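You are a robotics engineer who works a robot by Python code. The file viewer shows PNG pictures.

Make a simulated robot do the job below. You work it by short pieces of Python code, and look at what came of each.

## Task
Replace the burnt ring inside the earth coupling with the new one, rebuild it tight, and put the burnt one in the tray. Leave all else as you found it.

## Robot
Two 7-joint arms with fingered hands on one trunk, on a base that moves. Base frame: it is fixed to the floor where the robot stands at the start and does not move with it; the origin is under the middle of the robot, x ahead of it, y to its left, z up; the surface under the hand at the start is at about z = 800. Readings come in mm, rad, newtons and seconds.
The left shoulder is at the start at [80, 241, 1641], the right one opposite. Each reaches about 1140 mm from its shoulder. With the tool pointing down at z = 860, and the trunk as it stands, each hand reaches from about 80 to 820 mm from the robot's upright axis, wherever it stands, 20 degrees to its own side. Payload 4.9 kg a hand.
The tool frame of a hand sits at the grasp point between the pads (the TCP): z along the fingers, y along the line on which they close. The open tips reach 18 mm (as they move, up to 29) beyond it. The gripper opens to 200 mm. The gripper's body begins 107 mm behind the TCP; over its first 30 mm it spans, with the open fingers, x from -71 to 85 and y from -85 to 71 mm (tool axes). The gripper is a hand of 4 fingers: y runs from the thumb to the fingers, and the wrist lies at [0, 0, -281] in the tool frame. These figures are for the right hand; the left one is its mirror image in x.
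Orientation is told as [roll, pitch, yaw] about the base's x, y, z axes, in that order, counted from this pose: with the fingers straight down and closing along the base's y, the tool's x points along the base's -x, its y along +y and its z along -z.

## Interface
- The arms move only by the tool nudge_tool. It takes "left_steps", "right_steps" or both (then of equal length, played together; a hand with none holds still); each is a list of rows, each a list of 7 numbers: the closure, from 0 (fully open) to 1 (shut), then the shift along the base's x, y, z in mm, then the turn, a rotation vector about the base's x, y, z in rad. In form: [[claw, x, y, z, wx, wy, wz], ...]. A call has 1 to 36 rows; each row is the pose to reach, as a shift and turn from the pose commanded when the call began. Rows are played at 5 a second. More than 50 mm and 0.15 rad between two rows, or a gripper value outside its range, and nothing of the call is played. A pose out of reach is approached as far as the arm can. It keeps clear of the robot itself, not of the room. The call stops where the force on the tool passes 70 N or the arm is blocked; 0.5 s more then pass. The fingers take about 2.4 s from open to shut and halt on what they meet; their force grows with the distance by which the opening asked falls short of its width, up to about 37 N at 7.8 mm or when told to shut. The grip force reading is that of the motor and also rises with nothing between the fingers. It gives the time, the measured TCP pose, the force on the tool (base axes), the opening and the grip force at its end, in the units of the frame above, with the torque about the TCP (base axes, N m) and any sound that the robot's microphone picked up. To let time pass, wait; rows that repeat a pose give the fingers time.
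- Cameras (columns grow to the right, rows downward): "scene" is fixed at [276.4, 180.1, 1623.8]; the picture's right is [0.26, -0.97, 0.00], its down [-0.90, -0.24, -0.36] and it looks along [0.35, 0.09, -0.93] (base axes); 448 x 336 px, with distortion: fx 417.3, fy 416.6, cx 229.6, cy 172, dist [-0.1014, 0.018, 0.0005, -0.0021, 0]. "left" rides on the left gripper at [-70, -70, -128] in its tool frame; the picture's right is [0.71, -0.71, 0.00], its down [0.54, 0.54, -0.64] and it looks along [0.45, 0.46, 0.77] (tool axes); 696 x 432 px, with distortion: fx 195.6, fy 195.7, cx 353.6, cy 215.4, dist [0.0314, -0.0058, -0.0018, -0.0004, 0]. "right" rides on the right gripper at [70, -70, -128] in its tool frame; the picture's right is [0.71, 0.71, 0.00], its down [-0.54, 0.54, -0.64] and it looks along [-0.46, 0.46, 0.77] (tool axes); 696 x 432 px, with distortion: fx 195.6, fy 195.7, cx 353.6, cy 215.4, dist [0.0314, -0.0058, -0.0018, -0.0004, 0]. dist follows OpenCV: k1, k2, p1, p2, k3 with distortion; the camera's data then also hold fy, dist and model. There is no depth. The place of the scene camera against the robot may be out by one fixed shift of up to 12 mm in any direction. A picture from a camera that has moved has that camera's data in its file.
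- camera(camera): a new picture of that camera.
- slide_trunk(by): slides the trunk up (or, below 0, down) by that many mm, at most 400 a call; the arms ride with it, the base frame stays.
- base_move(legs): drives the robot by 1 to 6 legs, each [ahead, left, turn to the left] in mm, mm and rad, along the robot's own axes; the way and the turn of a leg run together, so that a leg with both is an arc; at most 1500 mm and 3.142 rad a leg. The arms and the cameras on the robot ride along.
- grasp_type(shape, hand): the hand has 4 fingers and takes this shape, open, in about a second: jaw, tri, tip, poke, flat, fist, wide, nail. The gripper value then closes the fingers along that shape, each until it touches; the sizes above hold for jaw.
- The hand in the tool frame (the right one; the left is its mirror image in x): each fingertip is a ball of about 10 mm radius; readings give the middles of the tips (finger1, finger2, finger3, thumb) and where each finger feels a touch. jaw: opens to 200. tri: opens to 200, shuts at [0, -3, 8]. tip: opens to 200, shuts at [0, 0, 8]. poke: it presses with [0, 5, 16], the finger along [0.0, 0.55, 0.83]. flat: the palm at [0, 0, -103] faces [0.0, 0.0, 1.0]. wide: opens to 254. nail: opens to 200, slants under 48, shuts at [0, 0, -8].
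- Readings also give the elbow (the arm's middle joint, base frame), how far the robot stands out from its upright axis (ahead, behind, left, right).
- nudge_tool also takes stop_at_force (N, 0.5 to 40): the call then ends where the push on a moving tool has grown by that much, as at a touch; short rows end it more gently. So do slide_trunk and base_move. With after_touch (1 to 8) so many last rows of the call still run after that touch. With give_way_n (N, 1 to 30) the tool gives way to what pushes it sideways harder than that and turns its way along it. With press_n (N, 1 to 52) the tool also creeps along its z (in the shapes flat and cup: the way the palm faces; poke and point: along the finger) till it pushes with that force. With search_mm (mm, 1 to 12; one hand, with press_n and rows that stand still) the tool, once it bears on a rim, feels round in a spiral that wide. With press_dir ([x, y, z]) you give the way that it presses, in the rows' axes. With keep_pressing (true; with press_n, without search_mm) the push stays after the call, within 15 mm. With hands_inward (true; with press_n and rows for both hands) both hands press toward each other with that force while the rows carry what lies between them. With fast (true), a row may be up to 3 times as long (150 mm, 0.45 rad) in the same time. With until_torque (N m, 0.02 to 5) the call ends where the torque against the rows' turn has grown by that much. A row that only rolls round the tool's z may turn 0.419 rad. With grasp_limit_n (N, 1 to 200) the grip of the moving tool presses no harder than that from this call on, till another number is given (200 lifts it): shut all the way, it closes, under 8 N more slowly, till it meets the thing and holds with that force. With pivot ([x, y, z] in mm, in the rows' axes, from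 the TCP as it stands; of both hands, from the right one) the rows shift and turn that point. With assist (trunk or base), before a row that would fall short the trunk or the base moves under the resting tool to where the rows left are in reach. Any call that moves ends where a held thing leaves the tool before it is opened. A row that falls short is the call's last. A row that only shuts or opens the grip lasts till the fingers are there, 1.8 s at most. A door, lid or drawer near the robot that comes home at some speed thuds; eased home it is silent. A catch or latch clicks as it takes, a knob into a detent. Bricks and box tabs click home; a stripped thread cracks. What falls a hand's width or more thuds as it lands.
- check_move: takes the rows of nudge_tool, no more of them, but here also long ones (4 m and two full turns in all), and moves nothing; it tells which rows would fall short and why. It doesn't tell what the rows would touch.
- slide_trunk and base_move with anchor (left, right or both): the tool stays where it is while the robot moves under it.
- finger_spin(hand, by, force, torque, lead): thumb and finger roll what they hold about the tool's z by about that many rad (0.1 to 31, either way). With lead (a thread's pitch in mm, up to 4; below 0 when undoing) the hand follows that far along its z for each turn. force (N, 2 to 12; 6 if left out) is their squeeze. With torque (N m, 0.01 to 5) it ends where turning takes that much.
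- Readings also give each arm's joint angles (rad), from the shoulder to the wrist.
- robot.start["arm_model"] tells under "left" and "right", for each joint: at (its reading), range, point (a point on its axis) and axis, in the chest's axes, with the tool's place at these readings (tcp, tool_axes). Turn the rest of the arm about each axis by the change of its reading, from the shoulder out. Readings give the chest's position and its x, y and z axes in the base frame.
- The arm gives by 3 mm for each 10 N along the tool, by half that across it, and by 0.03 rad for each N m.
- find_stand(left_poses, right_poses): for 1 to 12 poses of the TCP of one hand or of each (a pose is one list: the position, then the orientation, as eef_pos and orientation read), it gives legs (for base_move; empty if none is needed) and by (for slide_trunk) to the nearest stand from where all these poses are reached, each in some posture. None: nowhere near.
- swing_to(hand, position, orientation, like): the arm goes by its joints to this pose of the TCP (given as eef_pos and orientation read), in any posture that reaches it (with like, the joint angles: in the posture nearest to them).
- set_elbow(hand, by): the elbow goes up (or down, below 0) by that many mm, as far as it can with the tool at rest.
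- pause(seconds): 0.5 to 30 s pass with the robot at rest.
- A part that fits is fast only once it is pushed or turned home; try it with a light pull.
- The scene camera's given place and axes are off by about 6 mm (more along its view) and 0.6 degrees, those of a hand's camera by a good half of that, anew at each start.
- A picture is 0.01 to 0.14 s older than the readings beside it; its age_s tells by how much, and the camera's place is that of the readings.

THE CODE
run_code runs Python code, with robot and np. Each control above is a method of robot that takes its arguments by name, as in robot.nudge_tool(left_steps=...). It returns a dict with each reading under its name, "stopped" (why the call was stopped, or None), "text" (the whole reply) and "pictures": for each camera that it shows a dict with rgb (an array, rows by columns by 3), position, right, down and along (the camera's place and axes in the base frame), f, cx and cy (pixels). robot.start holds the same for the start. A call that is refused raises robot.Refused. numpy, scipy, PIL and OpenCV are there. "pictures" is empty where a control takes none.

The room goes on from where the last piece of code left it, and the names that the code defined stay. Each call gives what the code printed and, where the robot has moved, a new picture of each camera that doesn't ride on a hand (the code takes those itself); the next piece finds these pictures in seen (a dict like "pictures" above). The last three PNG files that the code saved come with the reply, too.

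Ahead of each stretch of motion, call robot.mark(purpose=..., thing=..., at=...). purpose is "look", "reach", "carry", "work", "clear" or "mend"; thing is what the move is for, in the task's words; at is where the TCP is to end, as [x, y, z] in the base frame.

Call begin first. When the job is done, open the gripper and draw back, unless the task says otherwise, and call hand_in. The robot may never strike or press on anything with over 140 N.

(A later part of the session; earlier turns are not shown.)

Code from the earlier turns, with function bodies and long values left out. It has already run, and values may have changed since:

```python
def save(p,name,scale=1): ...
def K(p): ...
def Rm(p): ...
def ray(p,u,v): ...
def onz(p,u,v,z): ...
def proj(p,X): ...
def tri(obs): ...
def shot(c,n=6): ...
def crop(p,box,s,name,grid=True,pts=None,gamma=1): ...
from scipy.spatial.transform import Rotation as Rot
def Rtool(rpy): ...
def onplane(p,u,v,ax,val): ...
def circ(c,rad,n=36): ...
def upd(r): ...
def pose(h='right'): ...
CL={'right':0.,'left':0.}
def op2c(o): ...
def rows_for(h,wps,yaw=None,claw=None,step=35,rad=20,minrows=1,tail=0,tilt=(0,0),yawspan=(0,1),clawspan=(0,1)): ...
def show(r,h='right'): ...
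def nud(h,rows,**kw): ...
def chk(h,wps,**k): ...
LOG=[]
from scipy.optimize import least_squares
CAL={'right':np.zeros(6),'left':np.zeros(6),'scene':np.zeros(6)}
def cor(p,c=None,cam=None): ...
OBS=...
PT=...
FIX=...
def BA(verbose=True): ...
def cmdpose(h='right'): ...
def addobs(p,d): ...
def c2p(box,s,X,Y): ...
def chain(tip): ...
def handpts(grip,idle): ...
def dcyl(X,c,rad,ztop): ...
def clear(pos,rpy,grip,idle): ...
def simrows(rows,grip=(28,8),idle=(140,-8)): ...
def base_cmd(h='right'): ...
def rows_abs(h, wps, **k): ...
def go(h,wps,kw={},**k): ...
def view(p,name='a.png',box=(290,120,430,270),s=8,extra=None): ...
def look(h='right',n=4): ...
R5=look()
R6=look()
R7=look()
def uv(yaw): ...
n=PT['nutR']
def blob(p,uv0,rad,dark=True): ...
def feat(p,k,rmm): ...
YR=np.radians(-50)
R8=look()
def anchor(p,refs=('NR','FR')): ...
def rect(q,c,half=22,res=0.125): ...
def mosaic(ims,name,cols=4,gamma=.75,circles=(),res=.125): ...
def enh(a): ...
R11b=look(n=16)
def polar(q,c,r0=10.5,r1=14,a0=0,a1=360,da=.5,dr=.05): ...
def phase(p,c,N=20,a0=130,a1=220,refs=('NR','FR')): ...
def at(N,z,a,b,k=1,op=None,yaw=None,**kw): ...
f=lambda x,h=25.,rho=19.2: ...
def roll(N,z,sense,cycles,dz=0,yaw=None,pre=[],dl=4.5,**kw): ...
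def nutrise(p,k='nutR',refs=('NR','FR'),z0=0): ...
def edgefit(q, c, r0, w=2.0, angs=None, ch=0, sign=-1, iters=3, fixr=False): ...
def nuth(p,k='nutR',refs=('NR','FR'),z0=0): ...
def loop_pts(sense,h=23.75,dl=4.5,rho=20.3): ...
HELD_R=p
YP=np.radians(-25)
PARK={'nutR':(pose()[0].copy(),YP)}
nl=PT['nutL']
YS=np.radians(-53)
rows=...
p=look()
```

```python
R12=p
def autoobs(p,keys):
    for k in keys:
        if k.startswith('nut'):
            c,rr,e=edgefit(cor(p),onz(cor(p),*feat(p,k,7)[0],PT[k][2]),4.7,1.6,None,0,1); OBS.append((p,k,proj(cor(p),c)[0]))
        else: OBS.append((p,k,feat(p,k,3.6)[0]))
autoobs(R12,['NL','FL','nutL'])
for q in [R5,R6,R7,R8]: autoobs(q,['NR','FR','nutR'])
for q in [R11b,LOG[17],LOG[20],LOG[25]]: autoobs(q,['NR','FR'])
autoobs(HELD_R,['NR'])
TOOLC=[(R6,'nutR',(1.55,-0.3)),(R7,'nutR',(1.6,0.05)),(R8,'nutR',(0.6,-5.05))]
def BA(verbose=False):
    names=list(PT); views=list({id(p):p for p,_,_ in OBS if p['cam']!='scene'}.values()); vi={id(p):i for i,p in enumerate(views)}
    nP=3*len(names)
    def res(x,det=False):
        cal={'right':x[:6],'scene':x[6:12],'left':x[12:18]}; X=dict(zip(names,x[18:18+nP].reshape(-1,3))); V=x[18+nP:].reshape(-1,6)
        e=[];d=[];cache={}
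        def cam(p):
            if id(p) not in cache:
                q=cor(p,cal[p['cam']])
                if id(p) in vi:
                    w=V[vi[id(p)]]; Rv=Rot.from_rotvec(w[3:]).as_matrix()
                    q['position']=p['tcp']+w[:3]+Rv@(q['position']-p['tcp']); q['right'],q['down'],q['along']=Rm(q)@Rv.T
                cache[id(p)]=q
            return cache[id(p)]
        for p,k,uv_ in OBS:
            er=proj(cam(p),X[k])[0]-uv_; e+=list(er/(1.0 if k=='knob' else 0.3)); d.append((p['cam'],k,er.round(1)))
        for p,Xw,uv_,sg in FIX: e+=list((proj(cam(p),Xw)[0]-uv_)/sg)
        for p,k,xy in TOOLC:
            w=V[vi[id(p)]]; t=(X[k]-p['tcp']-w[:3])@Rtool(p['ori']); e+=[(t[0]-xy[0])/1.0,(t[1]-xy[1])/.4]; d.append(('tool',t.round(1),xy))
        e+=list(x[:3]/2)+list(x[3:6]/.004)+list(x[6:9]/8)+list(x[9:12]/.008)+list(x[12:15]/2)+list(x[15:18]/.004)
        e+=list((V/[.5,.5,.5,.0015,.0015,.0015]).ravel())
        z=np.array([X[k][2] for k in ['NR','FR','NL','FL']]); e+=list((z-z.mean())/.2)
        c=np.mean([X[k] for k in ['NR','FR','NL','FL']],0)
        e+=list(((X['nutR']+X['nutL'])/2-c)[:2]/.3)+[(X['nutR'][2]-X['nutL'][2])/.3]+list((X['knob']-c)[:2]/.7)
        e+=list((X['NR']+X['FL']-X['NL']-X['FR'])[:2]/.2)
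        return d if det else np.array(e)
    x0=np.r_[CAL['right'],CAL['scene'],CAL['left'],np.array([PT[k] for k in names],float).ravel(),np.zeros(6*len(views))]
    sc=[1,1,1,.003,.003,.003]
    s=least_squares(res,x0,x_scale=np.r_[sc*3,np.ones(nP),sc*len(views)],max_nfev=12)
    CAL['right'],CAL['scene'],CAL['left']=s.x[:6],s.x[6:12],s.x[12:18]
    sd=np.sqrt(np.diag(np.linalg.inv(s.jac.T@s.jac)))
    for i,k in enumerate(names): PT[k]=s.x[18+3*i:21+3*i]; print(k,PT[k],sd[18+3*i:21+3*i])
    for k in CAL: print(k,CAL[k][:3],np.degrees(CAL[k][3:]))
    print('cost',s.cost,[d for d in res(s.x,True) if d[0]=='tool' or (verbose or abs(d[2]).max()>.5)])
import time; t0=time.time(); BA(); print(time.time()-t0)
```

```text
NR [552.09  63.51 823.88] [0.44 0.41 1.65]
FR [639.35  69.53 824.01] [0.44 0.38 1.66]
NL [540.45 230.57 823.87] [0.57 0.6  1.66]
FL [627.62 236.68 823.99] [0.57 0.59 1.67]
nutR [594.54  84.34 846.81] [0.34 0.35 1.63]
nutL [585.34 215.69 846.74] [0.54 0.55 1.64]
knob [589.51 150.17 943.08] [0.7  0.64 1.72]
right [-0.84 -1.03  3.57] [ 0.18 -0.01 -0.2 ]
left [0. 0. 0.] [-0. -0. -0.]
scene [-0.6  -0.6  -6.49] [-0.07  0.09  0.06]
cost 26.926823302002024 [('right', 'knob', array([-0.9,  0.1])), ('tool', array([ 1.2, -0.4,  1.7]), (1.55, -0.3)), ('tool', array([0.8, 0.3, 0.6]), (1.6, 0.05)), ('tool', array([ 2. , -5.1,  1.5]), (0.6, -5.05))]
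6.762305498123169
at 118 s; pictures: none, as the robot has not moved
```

```python
nl=PT['nutL'].copy(); n=PT['nutR'].copy()
YS=np.radians(-54)
r=go('right',[[nl[0],nl[1],849.5]],yaw=YS,claw=op2c(33),step=10)
p=look(); print('phase',phase(p,nl,18,refs=('NL','FL'),a0=150,a1=230), nuth(p,'nutL',('NL','FL')))
view(p,'a.png',box=(270,110,420,260),s=7,extra=circ(PT['nutL'],12.6,16))
robot.mark(purpose="work",thing="left knurled nut of the coupling",at=[585,216,849])
r=nud('right',[[1.0,0,0,0,0,0,0]],grasp_limit_n=37)
for i in range(4):
    r=upd(robot.nudge_tool(right_steps=[[1.0,0,0,0,0,0,0.068]]))
    p=look(n=2); print(np.degrees(r['right_orientation'][2]).round(1),r['right_moment'],r['right_contact_force'],r['right_finger_force'],r['right_fingertips'],r.get('right_touch'),phase(p,nl,18,refs=('NL','FL'),a0=130,a1=200))
view(p,'b.png',box=(270,110,420,260),s=7,extra=circ(PT['nutL'],12.6,16))
```

```text
t 119.8 stop: None pos [584.1, 215.1, 848.1] ori [0.004, 0.0, -0.949] F [0.2, 0.7, -0.5] M [0.0, -0.02, -0.01] open 33.6 ff 0.1
   tips [[146.4, -0.3, -12.5], [-0.3, 25.2, 7.0], [-142.2, 0.5, -7.9], [-0.2, -25.8, 8.2]]
   extra {"right joints allow a turn about the tool's z of": [2.967, -3.316]}
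phase (np.float64(7.35), np.float64(9.5)) [(0.94, -0.75, 12.47), (0.99, -0.54, 4.75)]
t 121.6 stop: None pos [586.0, 215.0, 847.2] ori [0.002, 0.002, -0.947] F [-2.8, -0.2, -2.9] M [-0.02, -0.02, 0.02] open 22.5 ff 36.7
   tips [[123.7, 0.0, 2.5], [1.2, 19.5, 8.0], [-124.5, 0.9, 3.6], [-0.7, -17.6, 7.1]]
   extra {'left_mean force': [-0.09, 0.13, 0.1], 'right_mean force': [-1.08, -0.35, -0.47], 'right_touch': [None, [0.3, 13.1, 7.5], [-71.4, -8.5, -68.0], [0.0, -12.0, 7.3]], "right joints allow a turn about the tool's z of": [2.967, -3.316]}
-50.4 [0.02, 0.01, -0.01] [-2.7, 0.5, -3.5] 37.1 [[120.5, 0.1, 5.5], [-0.8, 19.1, 6.4], [-124.5, 0.9, 3.6], [-0.7, -17.6, 7.1]] [None, [-1.2, 12.8, 6.7], None, [-0.4, -11.0, 6.5]] (np.float64(2.06), np.float64(5.0))
-46.4 [0.0, 0.01, 0.0] [-3.7, -0.8, -3.7] 37.7 [[120.5, 0.1, 5.5], [-0.8, 19.1, 6.4], [-124.5, 0.9, 3.6], [-0.7, -17.6, 7.1]] [None, [-1.1, 12.9, 7.3], None, [0.3, -12.0, 7.4]] (np.float64(2.39), np.float64(15.8))
-42.4 [0.0, 0.03, -0.03] [-1.7, -1.8, -5.4] 36.6 [[120.5, 0.1, 5.5], [-0.1, 19.2, 6.4], [-124.5, 0.9, 3.6], [-0.7, -17.6, 7.1]] [None, [0.3, 13.9, 6.2], None, [-0.1, -11.9, 7.1]] (np.float64(1.65), np.float64(6.7))
-38.4 [0.0, -0.01, 0.0] [-2.8, -0.3, -5.0] 36.6 [[120.5, 0.1, 5.5], [0.6, 18.6, 6.9], [-124.5, 0.9, 3.6], [-0.7, -17.6, 7.1]] [None, [-0.1, 12.6, 7.6], None, [0.3, -11.7, 7.1]] (np.float64(5.07), np.float64(13.1))
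at 124 s; pictures: scene, a.png, b.png
```

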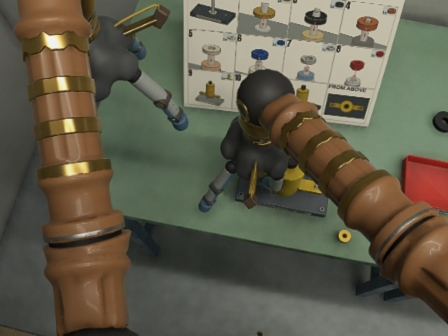

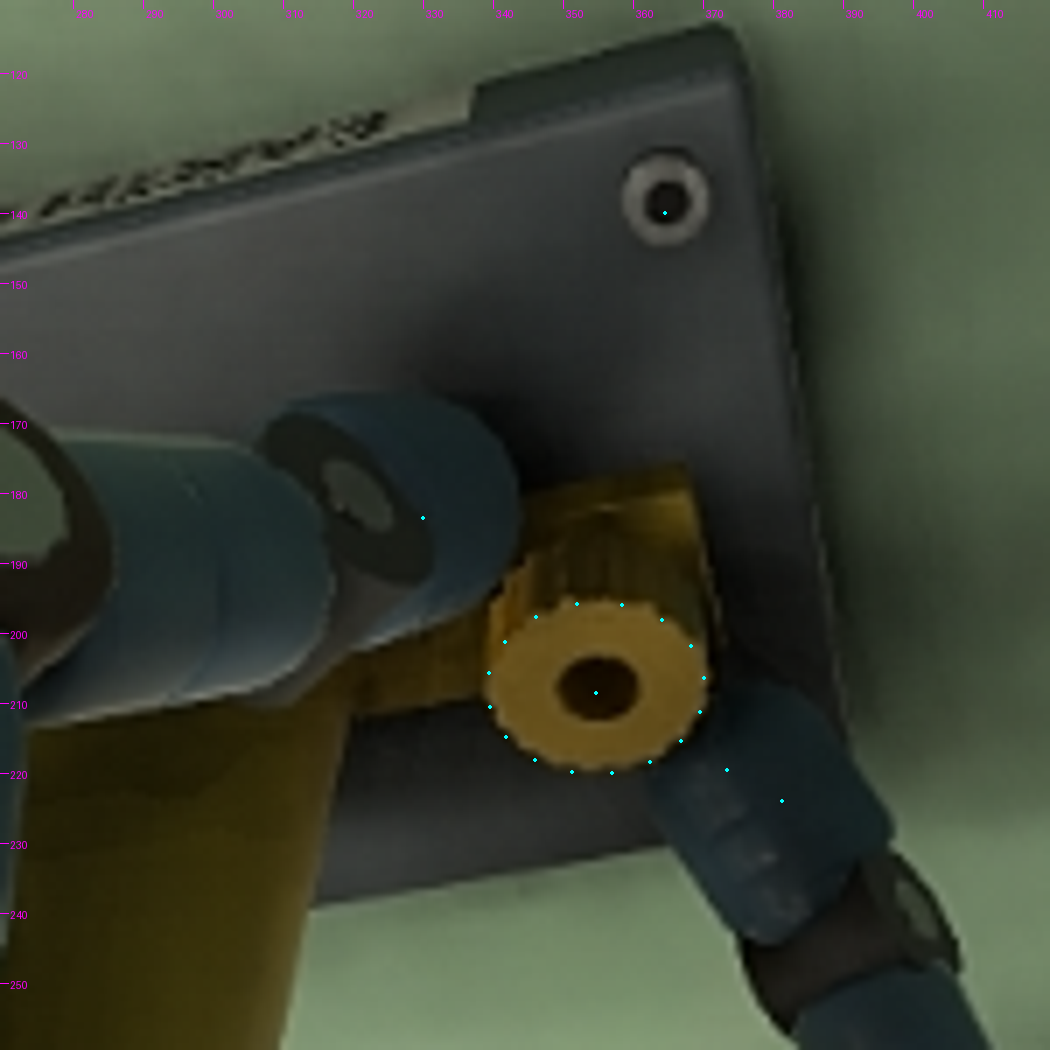

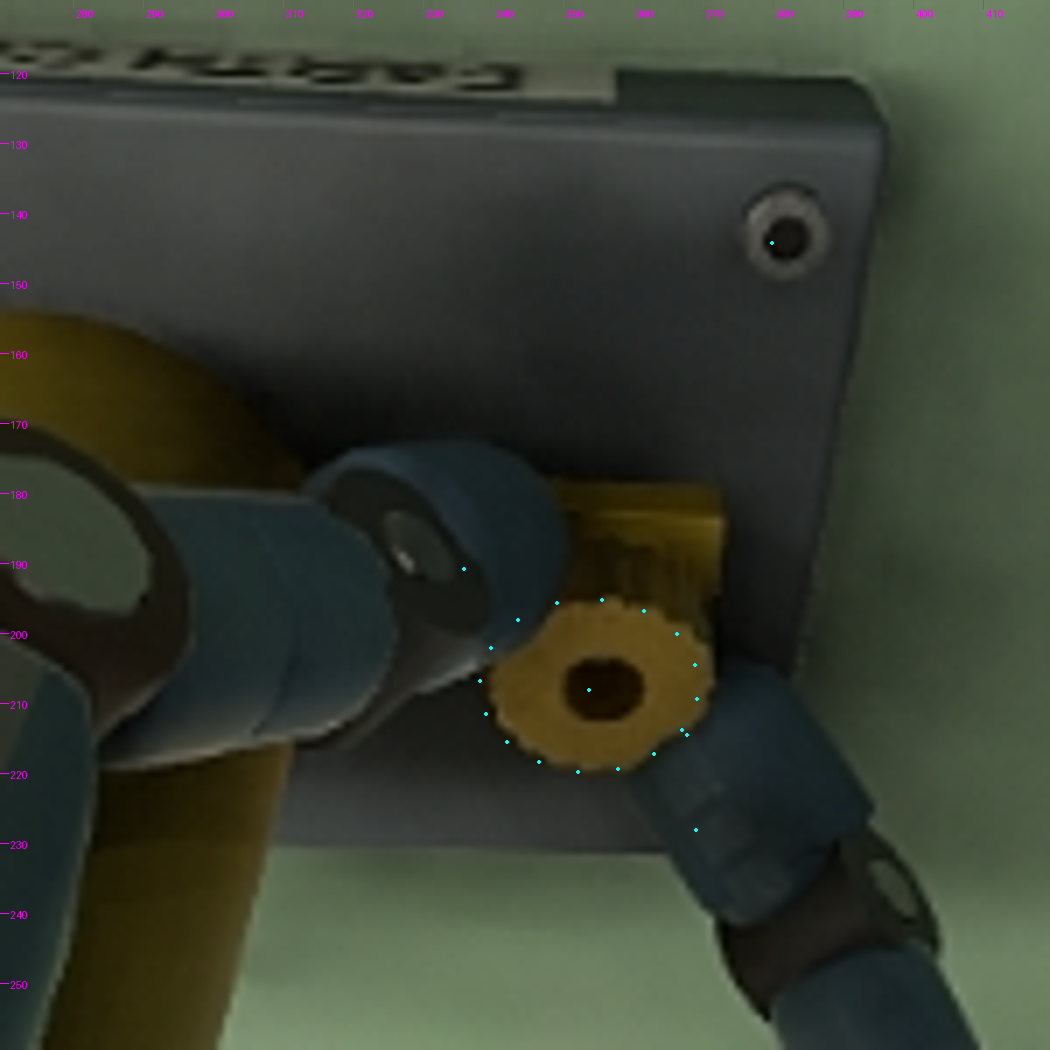

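```python
def nutc(p,k,z):
    q=cor(p); X=np.array([PT[k][0],PT[k][1],z]); uv0=proj(q,X)[0]; fn=blob(p,uv0,7*p['f']/((X-q['position'])@q['along']))
    c,rr,e=edgefit(q,onz(q,*fn,z),4.7,1.6,None,0,1); return c
def phase2(p,k,dz=0,a0=130,a1=200):
    c=nutc(p,k,PT[k][2]+dz); Pm,A,Rr=polar(cor(p),c,11.5,13.2,a0,a1)
    s=Pm[...,0].mean(0); s=s-np.polyval(np.polyfit(A-180,s,2),A-180); w=np.hanning(len(s))
    z=(s*w*np.exp(-1j*18*np.radians(A))).sum()/w.sum(); return round(float(abs(z)),2),round(float((-np.degrees(np.angle(z))/18)%20),1)
print([phase2(q,'nutL') for q in LOG[-6:]])
print([nuth(q,'nutL',('NL',)) for q in LOG[-6:]])
```

```text
[(5.77, 7.4), (4.69, 6.7), (5.58, 7.6), (5.44, 10.9), (4.53, 15.7), (5.64, 1.0)]
[[(-0.14, -0.22, 12.47), (-0.34, -0.04, 4.63)], [(0.66, -0.15, 12.44), (0.71, 0.08, 4.74)], [(0.99, -0.28, 12.47), (1.13, -0.23, 4.84)], [(0.33, -0.24, 12.47), (0.35, -0.06, 4.81)], [(-0.07, -0.47, 12.45), (0.11, 0.05, 4.76)], [(0.27, -0.34, 12.46), (0.39, 0.09, 4.73)]]
at 124 s; pictures: none, as the robot has not moved
```

```python
OP=28
def roll(N,z,sense,cycles,dz=0,yaw=None,pre=[],dl=5,mir=1,**kw):
    yaw=YR if yaw is None else yaw
    u,v=uv(yaw); c=cmdpose(); L=pre+loop_pts(sense,h=10+OP/2,dl=dl)*cycles
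    rows=[[op2c(OP),*(np.array([N[0],N[1],z+dz*(i+1)/len(L)])+mir*(a*v+b*u)-c),0,0,0] for i,(a,b) in enumerate(L)]
    return nud('right',rows,**kw)
u,v=uv(YR)
print([clear(np.array([nl[0],nl[1],849])-a*v-(b-np.sign(b)*1.2)*u,[0,0,YR],(25.5,8),(146,-13)).min().round(1) for a,b in loop_pts(1,24,5)])
c=cmdpose(); dy=YR-pose()[1][2]; o=op2c(OP); N3=np.array([nl[0],nl[1],849.])
rows=[[o,0,0,0,0,0,0]]+[[o,*((N3-c)*f_),0,0,dy*f_] for f_ in (.5,1)]+[[o,*(N3-4*v-c),0,0,dy],[o,*(N3-7.7*v-c),0,0,dy]]
r=nud('right',rows)
if 'right_touch' not in r or r['right_finger_force']<.5:
    r=roll(nl,849,+1,3,mir=-1)
    p=look(); h=nuth(p,'nutL',('NL',),z0=.8); print(h)
    view(p,'b.png',box=(270,110,420,260),s=7,extra=circ(PT['nutL'],12.6,16))
```

```text
[np.float64(3.6), np.float64(6.5), np.float64(3.9), np.float64(6.6), np.float64(4.3), np.float64(14.1), np.float64(13.3), np.float64(13.4), np.float64(8.4), np.float64(3.4), np.float64(3.2)]
t 127.5 stop: None pos [590.3, 210.1, 848.8] ori [0.001, 0.004, -0.874] F [0.1, -0.1, -0.8] M [0.03, 0.02, 0.0] open 27.4 ff 0.1
   tips [[145.3, -0.2, -11.7], [0.1, 22.9, 7.9], [-143.9, 0.3, -12.0], [0.0, -23.9, 8.3]]
   extra {"right joints allow a turn about the tool's z of": [2.967, -3.142]}
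t 134.6 stop: None pos [591.8, 209.2, 848.7] ori [0.001, 0.006, -0.874] F [-0.8, -1.0, 0.3] M [0.05, 0.01, -0.01] open 26.9 ff 0.1
   tips [[143.2, 0.5, -10.6], [0.1, 22.9, 7.9], [-145.4, 0.4, -12.0], [-0.1, -18.5, 5.3]]
   extra {'right_touch': [None, None, None, [1.8, -10.9, 6.1]], "right joints allow a turn about the tool's z of": [2.967, -3.142]}
[(0.97, -0.14, 12.43), (1.13, 0.14, 4.76)]
at 135 s; pictures: scene, b.png
```

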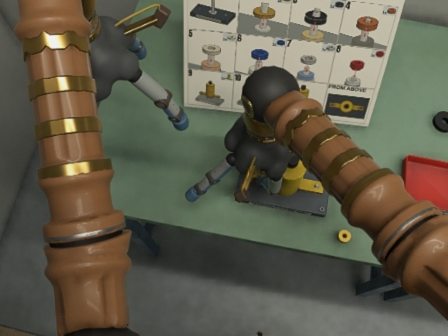

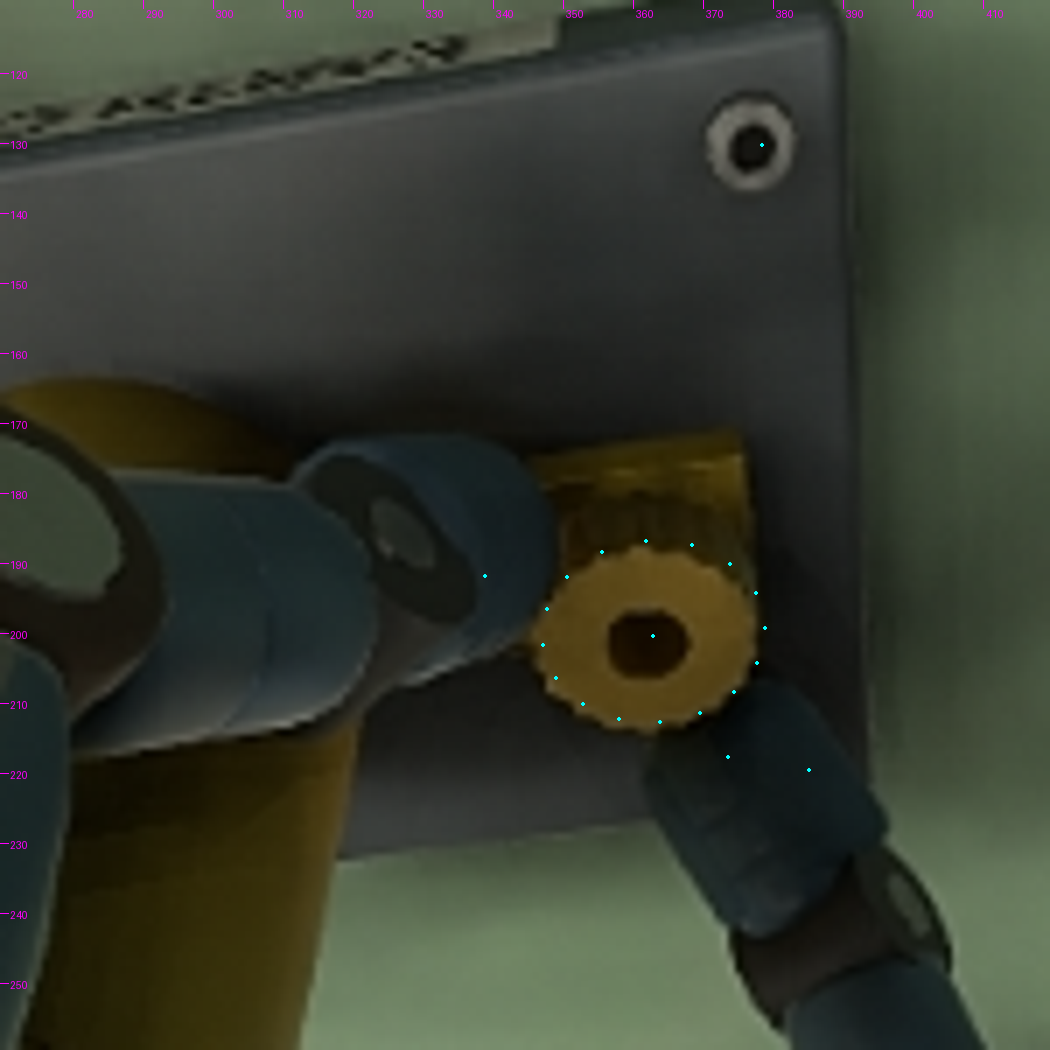

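```python
last=1.0
for i in range(4):
    r=roll(nl,849+.4*i,+1,3 if i<3 else 2,mir=-1)
    p=look(); h=nuth(p,'nutL',('NL',),z0=last+.7); print(h); last=h[0][0]
    if last>3.6: break
view(p,'b.png',box=(270,110,420,260),s=7,extra=circ(PT['nutL']+[0,0,last],12.6,16))
```

```text
t 141.9 stop: None pos [591.0, 208.5, 849.0] ori [-0.001, 0.004, -0.874] F [-0.2, -1.6, 0.5] M [0.01, -0.06, 0.0] open 27.1 ff 0.2
   tips [[144.1, -0.3, -11.1], [0.1, 22.9, 7.9], [-145.4, 0.4, -12.0], [-0.1, -18.5, 5.3]]
   extra {'right_touch': [None, None, None, [2.7, -10.5, 5.8]], "right joints allow a turn about the tool's z of": [2.967, -3.142]}
[(2.05, -0.41, 12.55), (2.28, -0.07, 4.79)]
t 149.0 stop: None pos [589.1, 209.2, 850.3] ori [0.001, 0.004, -0.874] F [-1.2, -0.7, 0.5] M [0.01, 0.02, 0.02] open 26.1 ff 0.1
   tips [[143.9, 0.1, -12.1], [0.1, 22.9, 7.9], [-145.4, 0.4, -12.0], [-0.3, -19.3, 7.1]]
   extra {'right_touch': [None, None, None, [3.7, -11.2, 6.8]], "right joints allow a turn about the tool's z of": [2.967, -3.142]}
[(2.67, -0.14, 12.46), (2.74, 0.01, 4.84)]
t 156.1 stop: None pos [591.7, 209.0, 849.8] ori [0.0, 0.004, -0.873] F [0.4, -1.1, -0.2] M [0.0, -0.02, 0.05] open 28.1 ff 0.0
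   tips [[144.8, -0.5, -11.9], [0.1, 22.9, 7.9], [-145.4, 0.4, -12.0], [0.0, -18.6, 5.9]]
   extra {'right_touch': [None, None, None, [3.9, -10.9, 5.8]], "right joints allow a turn about the tool's z of": [2.967, -3.142]}
[(3.22, -0.29, 12.49), (3.36, -0.01, 4.78)]
t 161.0 stop: None pos [589.8, 209.9, 850.9] ori [0.0, 0.004, -0.873] F [-0.6, -1.4, -1.8] M [-0.03, -0.01, 0.02] open 27.4 ff 0.0
   tips [[144.8, -0.5, -11.9], [0.1, 22.9, 7.9], [-145.4, 0.4, -12.0], [0.0, -18.6, 5.9]]
   extra {'right_touch': [None, None, None, [3.5, -12.0, 5.3]], "right joints allow a turn about the tool's z of": [2.967, -3.142]}
[(3.32, -0.03, 12.41), (3.55, 0.14, 4.75)]
at 161 s; pictures: scene, b.png
```

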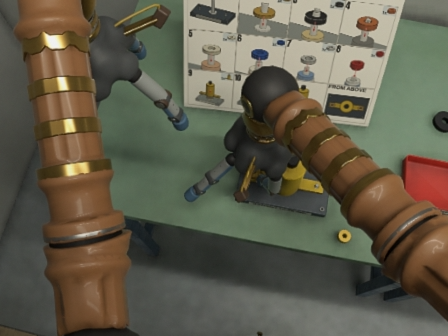

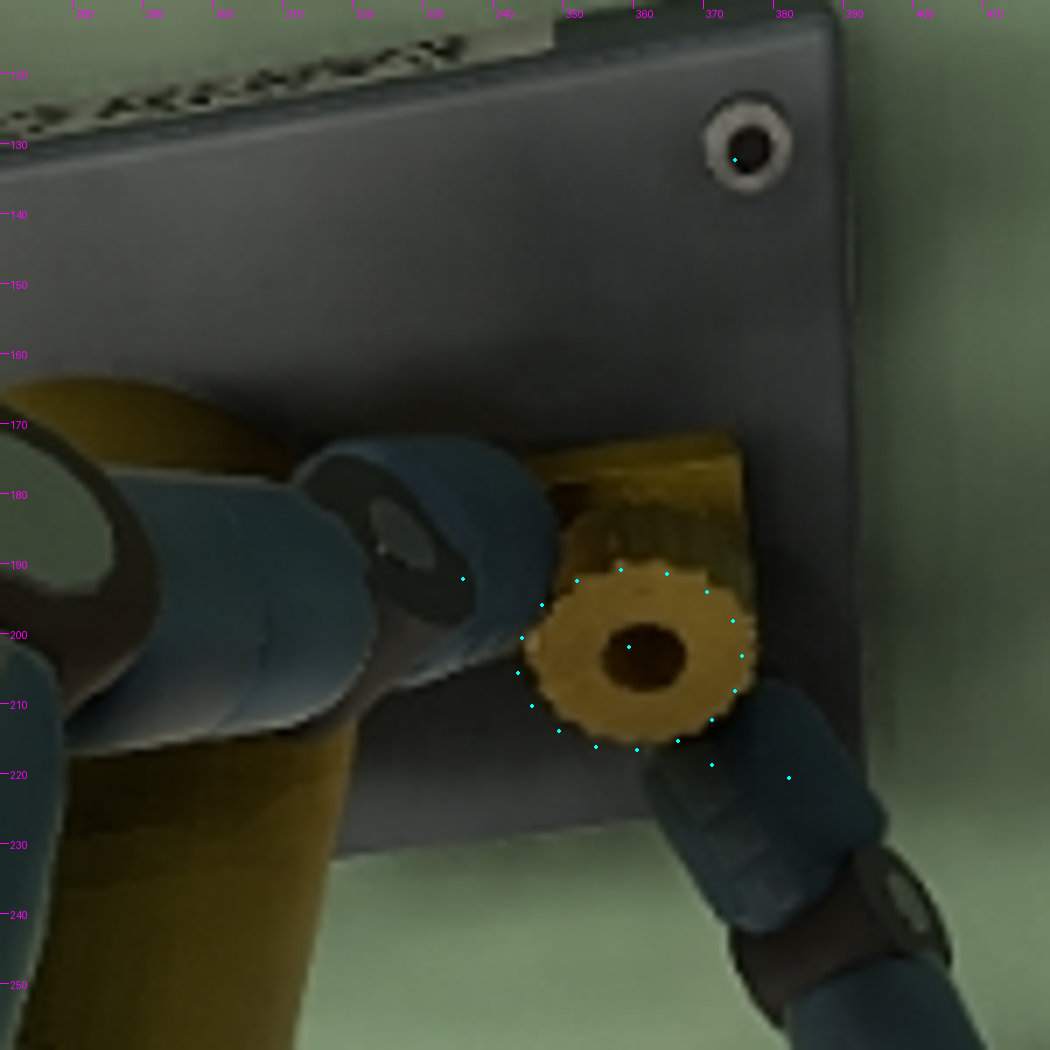

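```python
rows=at(nl,851.5,0,0,k=2); rows+=[[op2c(14)]+rows[-1][1:]]*3
r=nud('right',rows,grasp_limit_n=12); c1=cmdpose(); print(c1)
robot.mark(purpose="carry",thing="left knurled nut of the coupling",at=[562,-10,820])
r=nud('right',[[CL['right'],0,0,z,0,0,0] for z in (1.5,3,6,10,14)],stop_at_force=4); print(cmdpose())
p=look(); view(p,'a.png',box=(270,110,420,260),s=7); HELD_L=p
```

```text
t 163.3 stop: None pos [585.3, 217.2, 851.8] ori [-0.003, 0.003, -0.873] F [0.1, 0.6, 0.3] M [0.0, 0.0, -0.05] open 24.7 ff 11.7
   tips [[127.5, 0.3, 1.2], [-0.1, 18.7, 6.6], [-122.7, -0.2, 3.0], [-0.2, -20.2, 6.5]]
   extra {'left_mean force': [-0.07, -0.28, -0.09], 'right_mean force': [-0.12, 0.64, 0.25], 'right_touch': [None, [1.4, 11.8, 7.4], None, [-0.5, -12.5, 7.3]], "right joints allow a turn about the tool's z of": [2.967, -3.316]}
[585.51 215.86 851.57]
t 164.6 stop: stopped in row 4 (right hand): the force on the tool changed by as much as was asked; the commanded pose now lies on the row's line, as far along as the tool got pos [586.3, 214.3, 854.2] ori [-0.001, 0.003, -0.873] F [-0.3, -0.1, 1.7] M [-0.02, 0.01, -0.06] open 24.2 ff 11.9
   tips [[115.2, -0.1, 5.9], [-0.1, 18.7, 6.6], [-117.2, -0.4, 6.1], [-0.2, -20.2, 6.5]]
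   extra {'right_touch': [None, [1.4, 11.8, 7.3], None, [-0.8, -13.5, 6.6]], "right joints allow a turn about the tool's z of": [2.967, -3.316], 'stopped in row 4 (right hand)': "the force on the tool changed by as much as was asked; the commanded pose now lies on the row's line, as far along as the tool got"}
[585.53 216.25 852.78]
at 165 s; pictures: scene, a.png
```

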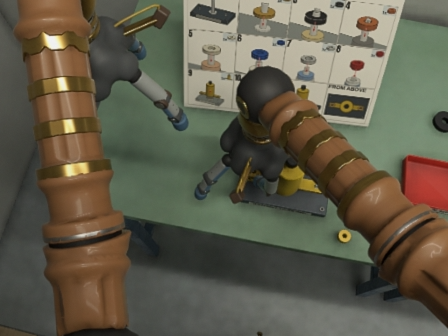

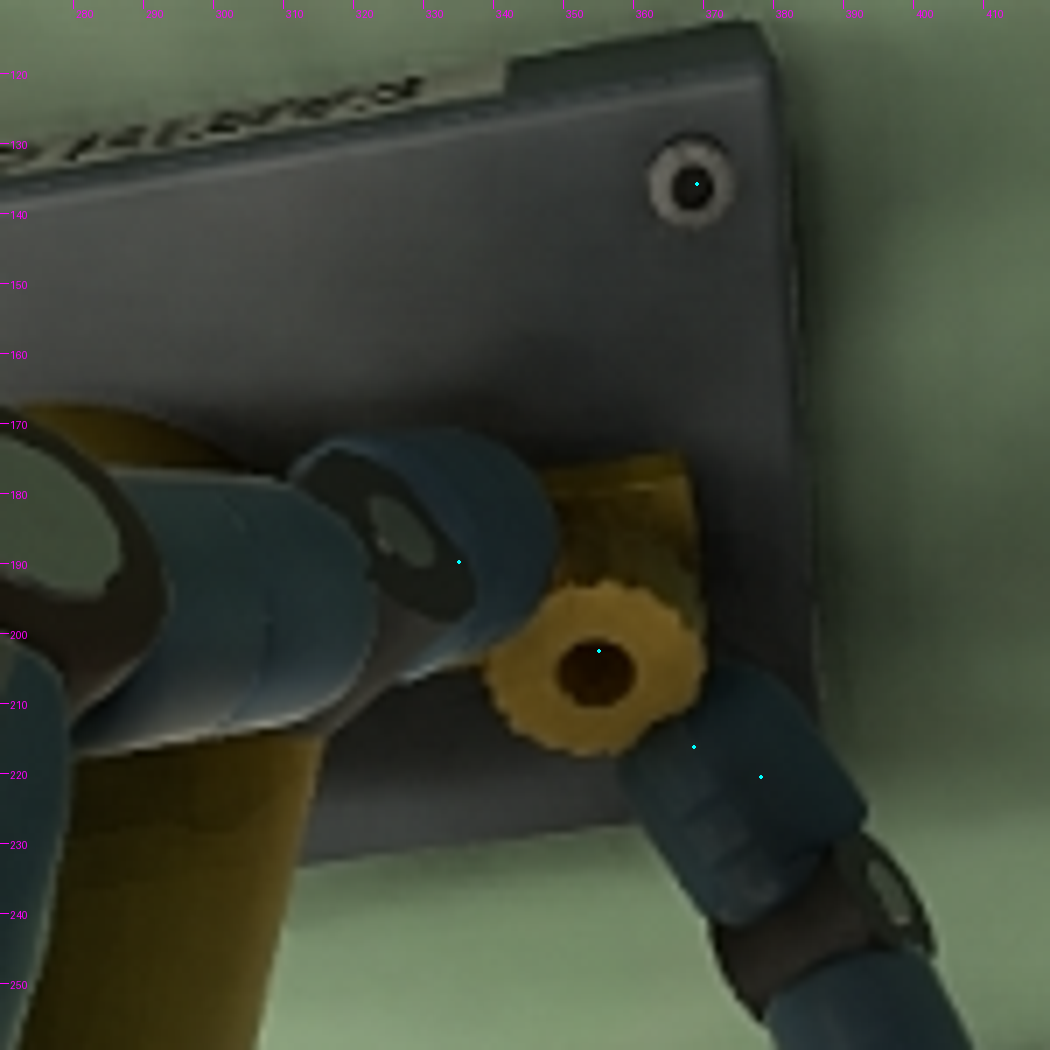

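```python
print(nuth(p,'nutL',('NL',),z0=3.4))
robot.mark(purpose="work",thing="left knurled nut of the coupling",at=[585,216,851])
o=op2c(OP); c=cmdpose(); N3=np.array([nl[0],nl[1],850.5])
r=nud('right',[[o,0,0,0,0,0,0]]+[[o,*(N3-c),0,0,0],[o,*(N3-4*v-c),0,0,0],[o,*(N3-7.7*v-c),0,0,0]])
r=roll(nl,850.5,+1,2,mir=-1)
p=look(); h=nuth(p,'nutL',('NL',),z0=3.5); print(h)
rows=at(nl,851.5,0,0,k=2); rows+=[[op2c(14)]+rows[-1][1:]]*3
r=nud('right',rows,grasp_limit_n=12); c1=cmdpose(); print(c1)
robot.mark(purpose="carry",thing="left knurled nut of the coupling",at=[562,-10,820])
r=nud('right',[[CL['right'],0,0,z,0,0,0] for z in (1.5,3,6,10,14)],stop_at_force=6); print(cmdpose())
p=look(); view(p,'a.png',box=(270,110,420,260),s=7); HELD_L=p
```

```text
[(3.8, -0.18, 12.4), (3.92, 0.05, 4.72)]
t 165.8 stop: None pos [590.7, 210.0, 851.4] ori [0.002, 0.004, -0.872] F [-1.4, -0.2, 0.0] M [0.01, 0.03, 0.01] open 28.2 ff 0.1
   tips [[125.1, 0.2, 0.5], [0.0, 22.8, 7.1], [-127.4, 0.3, 1.2], [-0.4, -21.7, 7.8]]
   extra {"right joints allow a turn about the tool's z of": [2.967, -3.142]}
t 170.8 stop: None pos [590.9, 208.9, 850.3] ori [0.002, 0.002, -0.872] F [0.4, -1.8, 0.1] M [0.02, -0.03, -0.01] open 27.5 ff 0.1
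   tips [[146.6, 0.3, -13.6], [-0.2, 23.1, 8.5], [-145.6, 0.5, -12.5], [-0.6, -19.1, 6.1]]
   extra {'right_touch': [None, None, None, [4.0, -11.9, 6.8]], "right joints allow a turn about the tool's z of": [2.967, -3.142]}
[(5.75, 0.54, 12.21), (6.0, 1.08, 4.67)]
t 172.9 stop: None pos [585.0, 216.7, 850.6] ori [-0.001, 0.003, -0.873] F [-0.4, -0.7, -0.9] M [0.02, -0.03, -0.02] open 24.0 ff 12.2
   tips [[125.6, 0.4, 1.8], [0.1, 20.6, 6.4], [-125.1, -0.7, 1.6], [0.5, -20.4, 6.7]]
   extra {'left_mean force': [0.4, -0.13, 0.14], 'right_mean force': [-0.19, -0.07, -0.06], 'right_touch': [None, [-1.0, 13.1, 6.7], None, [0.8, -12.8, 7.1]], "right joints allow a turn about the tool's z of": [2.967, -3.142]}
[585.71 215.8  851.37]
t 174.3 stop: None pos [585.5, 215.7, 864.6] ori [-0.001, 0.003, -0.873] F [-0.4, -0.8, -0.2] M [0.0, -0.02, -0.01] open 24.0 ff 12.7
   tips [[115.2, -0.1, 6.2], [0.1, 20.6, 6.4], [-116.0, 0.5, 6.2], [0.5, -20.4, 6.7]]
   extra {'right_touch': [None, [-0.8, 13.2, 6.6], None, [1.1, -13.0, 6.7]], "right joints allow a turn about the tool's z of": [2.967, -3.316]}
[585.62 215.68 865.38]
at 174 s; pictures: scene, a.png
```

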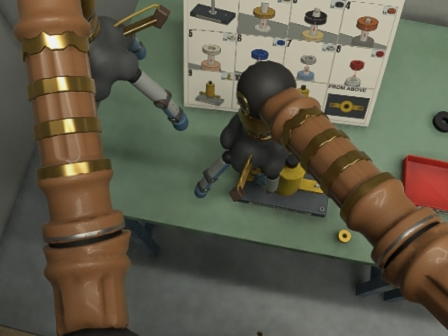

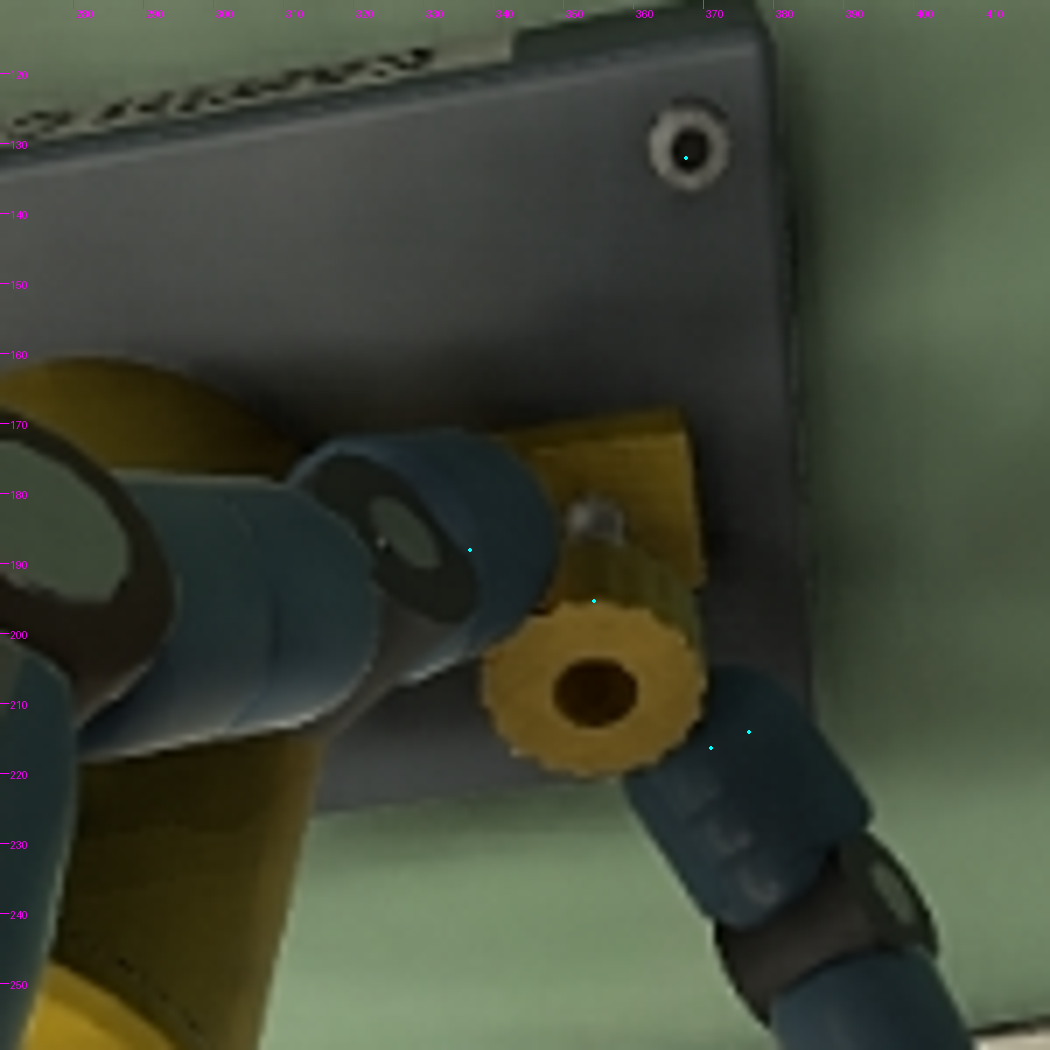

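```python
Sx=shot('scene'); Sx['cam']='scene'
print('tray left edge',[onz(cor(Sx),*q_,z) for q_ in [(405,158),(402,203)] for z in (800,828)])
rows=rows_abs('right',[[nl[0],nl[1]+2,982],[570,60,982],[562,-10,900],[562,-10,828]],yaw=YP,step=38,rad=35,yawspan=(.35,.8))
print(simrows(rows,(21,7),(117,5)).round(0))
r=nud('right',rows)
def down(dist,F=2.5,h='right',st=2,**kw): return nud(h,[[CL[h],0,0,-z,0,0,0] for z in np.arange(st,dist+.1,st)],stop_at_force=F,**kw)
r=down(14)
p=look(); view(p,'a.png')
```

```text
tray left edge [array([722.7 , -99.49, 800.  ]), array([707.58, -90.06, 828.  ]), array([ 616.46, -104.65,  800.  ]), array([604.92, -95.04, 828.  ])]
[11. 11. 15. 31. 26. 20. 19. 34. 51. 55. 60. 61. 63. 63. 63.]
t 178.4 stop: None pos [562.2, -10.5, 828.7] ori [0.001, -0.001, -0.437] F [-0.3, -0.6, -0.7] M [0.01, 0.03, 0.02] open 24.1 ff 11.9
   tips [[115.2, -0.1, 6.2], [2.1, 19.7, 7.1], [-116.0, 0.5, 6.2], [0.5, -20.4, 6.7]]
   extra {'right_touch': [None, [-0.4, 12.6, 6.8], None, [0.7, -13.0, 7.7]], "right joints allow a turn about the tool's z of": [3.665, -2.443]}
t 180.2 stop: stopped in row 7 (right hand): the force on the tool changed by as much as was asked; the commanded pose now lies on the row's line, as far along as the tool got pos [561.9, -9.9, 818.0] ori [0.003, -0.001, -0.437] F [0.4, -0.8, 0.3] M [-0.01, 0.0, 0.02] open 23.8 ff 12.3
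   tips [[115.2, -0.1, 6.2], [-0.2, 20.0, 6.5], [-116.0, 0.5, 6.2], [-0.4, -18.5, 7.1]]
   extra {'right_touch': [None, [-0.6, 13.0, 6.8], None, [0.7, -11.7, 7.1]], "right joints allow a turn about the tool's z of": [3.665, -2.443], 'stopped in row 7 (right hand)': "the force on the tool changed by as much as was asked; the commanded pose now lies on the row's line, as far along as the tool got"}
at 180 s; pictures: scene, a.png
```

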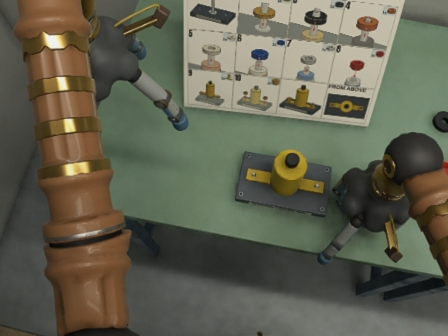

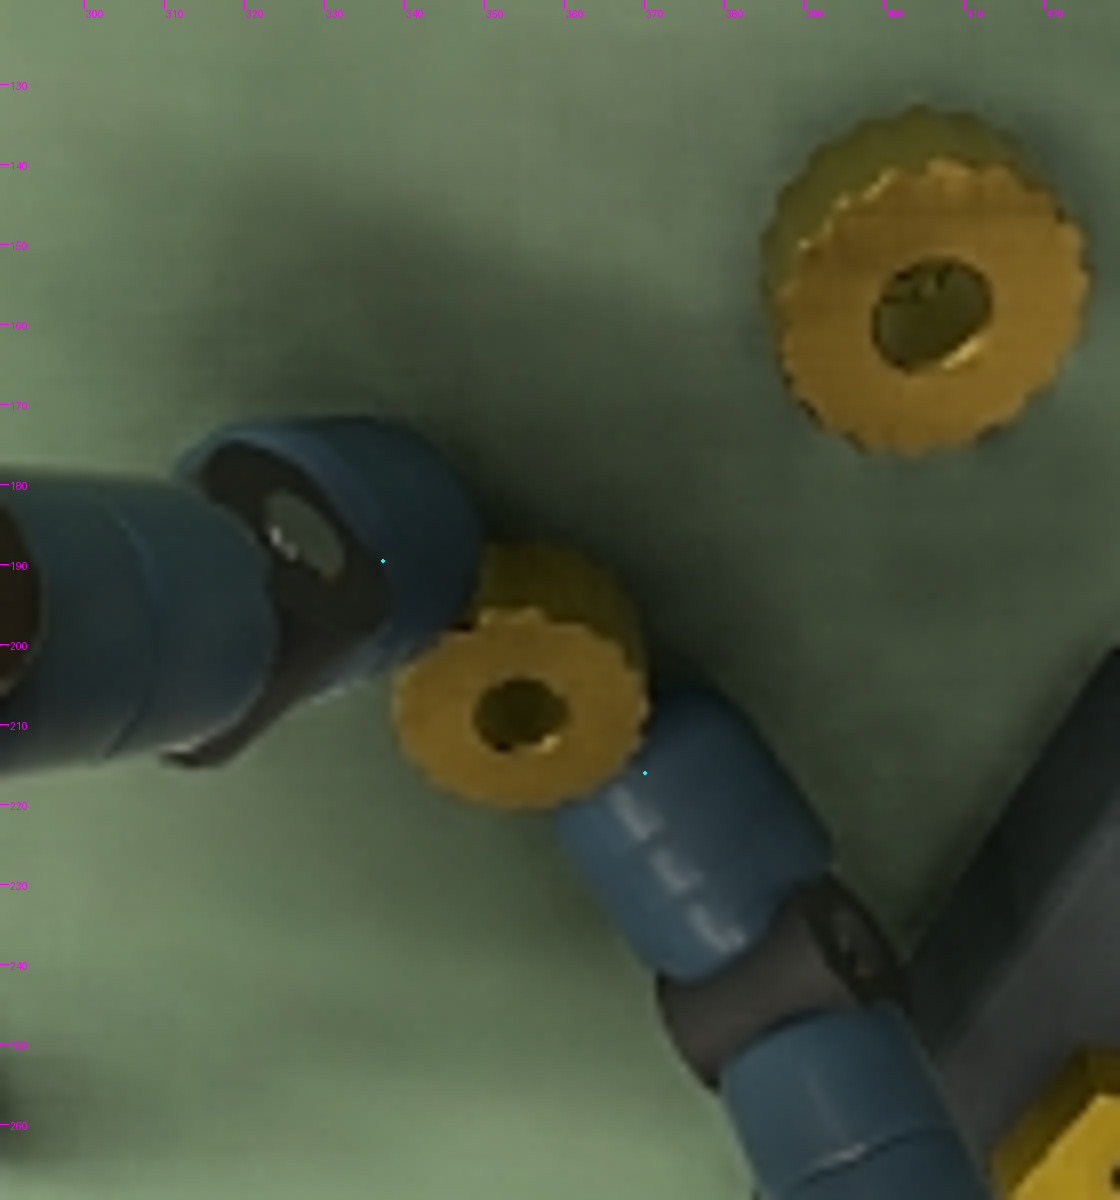

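```python
PARK['nutL']=(cmdpose().copy(),YP)
robot.mark(purpose="clear",thing="left knurled nut of the coupling",at=[560,-50,900])
r=nud('right',[[op2c(38),0,0,0.5,0,0,0]]*2)
C=(PT['nutR']+PT['nutL'])/2; print(C)
rr=rows_abs('right',[[562,-10,870],[560,-50,905]],step=14,minrows=8)
rl=rows_abs('left',[[C[0],C[1],1030],[C[0],C[1],965]],yaw=0,claw=op2c(84),step=32,rad=60,clawspan=(0,.7))
rr=rr+[rr[-1]]*(len(rl)-len(rr)); print(len(rr),len(rl))
print(robot.check_move(left_steps=rl,right_steps=rr)['text'])
robot.mark(purpose="reach",thing="cover of the coupling",at=[590,150,912])
r=upd(robot.nudge_tool(left_steps=rl,right_steps=rr)); CL['left']=rl[-1][0]; show(r,'left'); show(r)
L1=look('left'); save(L1,'b.png',2)
PT['studR']=np.array([*PT['nutR'][:2],838.]);PT['studL']=np.array([*PT['nutL'][:2],838.])
crop(L1,(230,40,500,300),4,'a.png',pts=proj(cor(L1),np.r_[[PT[k] for k in PT],circ([C[0],C[1],918],30,24)]))
del PT['studR'],PT['studL']
```

```text
t 181.9 stop: None pos [562.3, -10.8, 820.1] ori [0.003, -0.001, -0.437] F [0.5, 0.1, 1.4] M [0.0, -0.01, 0.01] open 38.7 ff 0.0
   tips [[145.2, -0.9, -12.5], [-0.1, 27.3, 7.4], [-141.5, -0.3, -9.1], [-0.2, -29.5, 7.3]]
   extra {'right_touch': [None, [1.3, 25.7, 19.1], None, None], "right joints allow a turn about the tool's z of": [3.665, -2.443]}
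[589.94 150.02 846.77]
14 14
every row is in reach
left fingertips at the last pose, as now bent (base frame): [[700.0, 150.0, 957.0], [590.0, 261.0, 957.0], [480.0, 151.0, 957.0], [590.0, 41.0, 957.0]]
right fingertips at the last pose, as now bent (base frame): [[428.0, 11.0, 918.0], [572.0, -25.0, 897.0], [688.0, -110.0, 914.0], [547.0, -77.0, 897.0]]
t 185.9 stop: None pos [589.4, 151.9, 964.7] ori [0.0, 0.002, 0.001] F [0.0, -0.7, 0.2] M [0.0, 0.01, 0.02] open 84.3 ff 0.1
   tips [[-51.9, -0.4, 7.6], [-0.3, 52.2, 8.4], [51.4, -0.6, 7.5], [-0.2, -52.7, 8.4]]
   extra {"left joints allow a turn about the tool's z of": [4.887, -1.222], "right joints allow a turn about the tool's z of": [3.665, -2.269]}
t 185.9 stop: None pos [560.5, -51.4, 905.2] ori [0.003, -0.001, -0.437] F [-1.0, 0.3, 0.4] M [-0.01, 0.04, 0.0] open 39.0 ff 0.1
   tips [[145.9, -0.8, -13.6], [-0.4, 30.0, 8.7], [-145.2, 0.1, -12.6], [-0.2, -29.5, 7.3]]
   extra {"left joints allow a turn about the tool's z of": [4.887, -1.222], "right joints allow a turn about the tool's z of": [3.665, -2.269]}
at 186 s; pictures: scene, b.png, a.png
```

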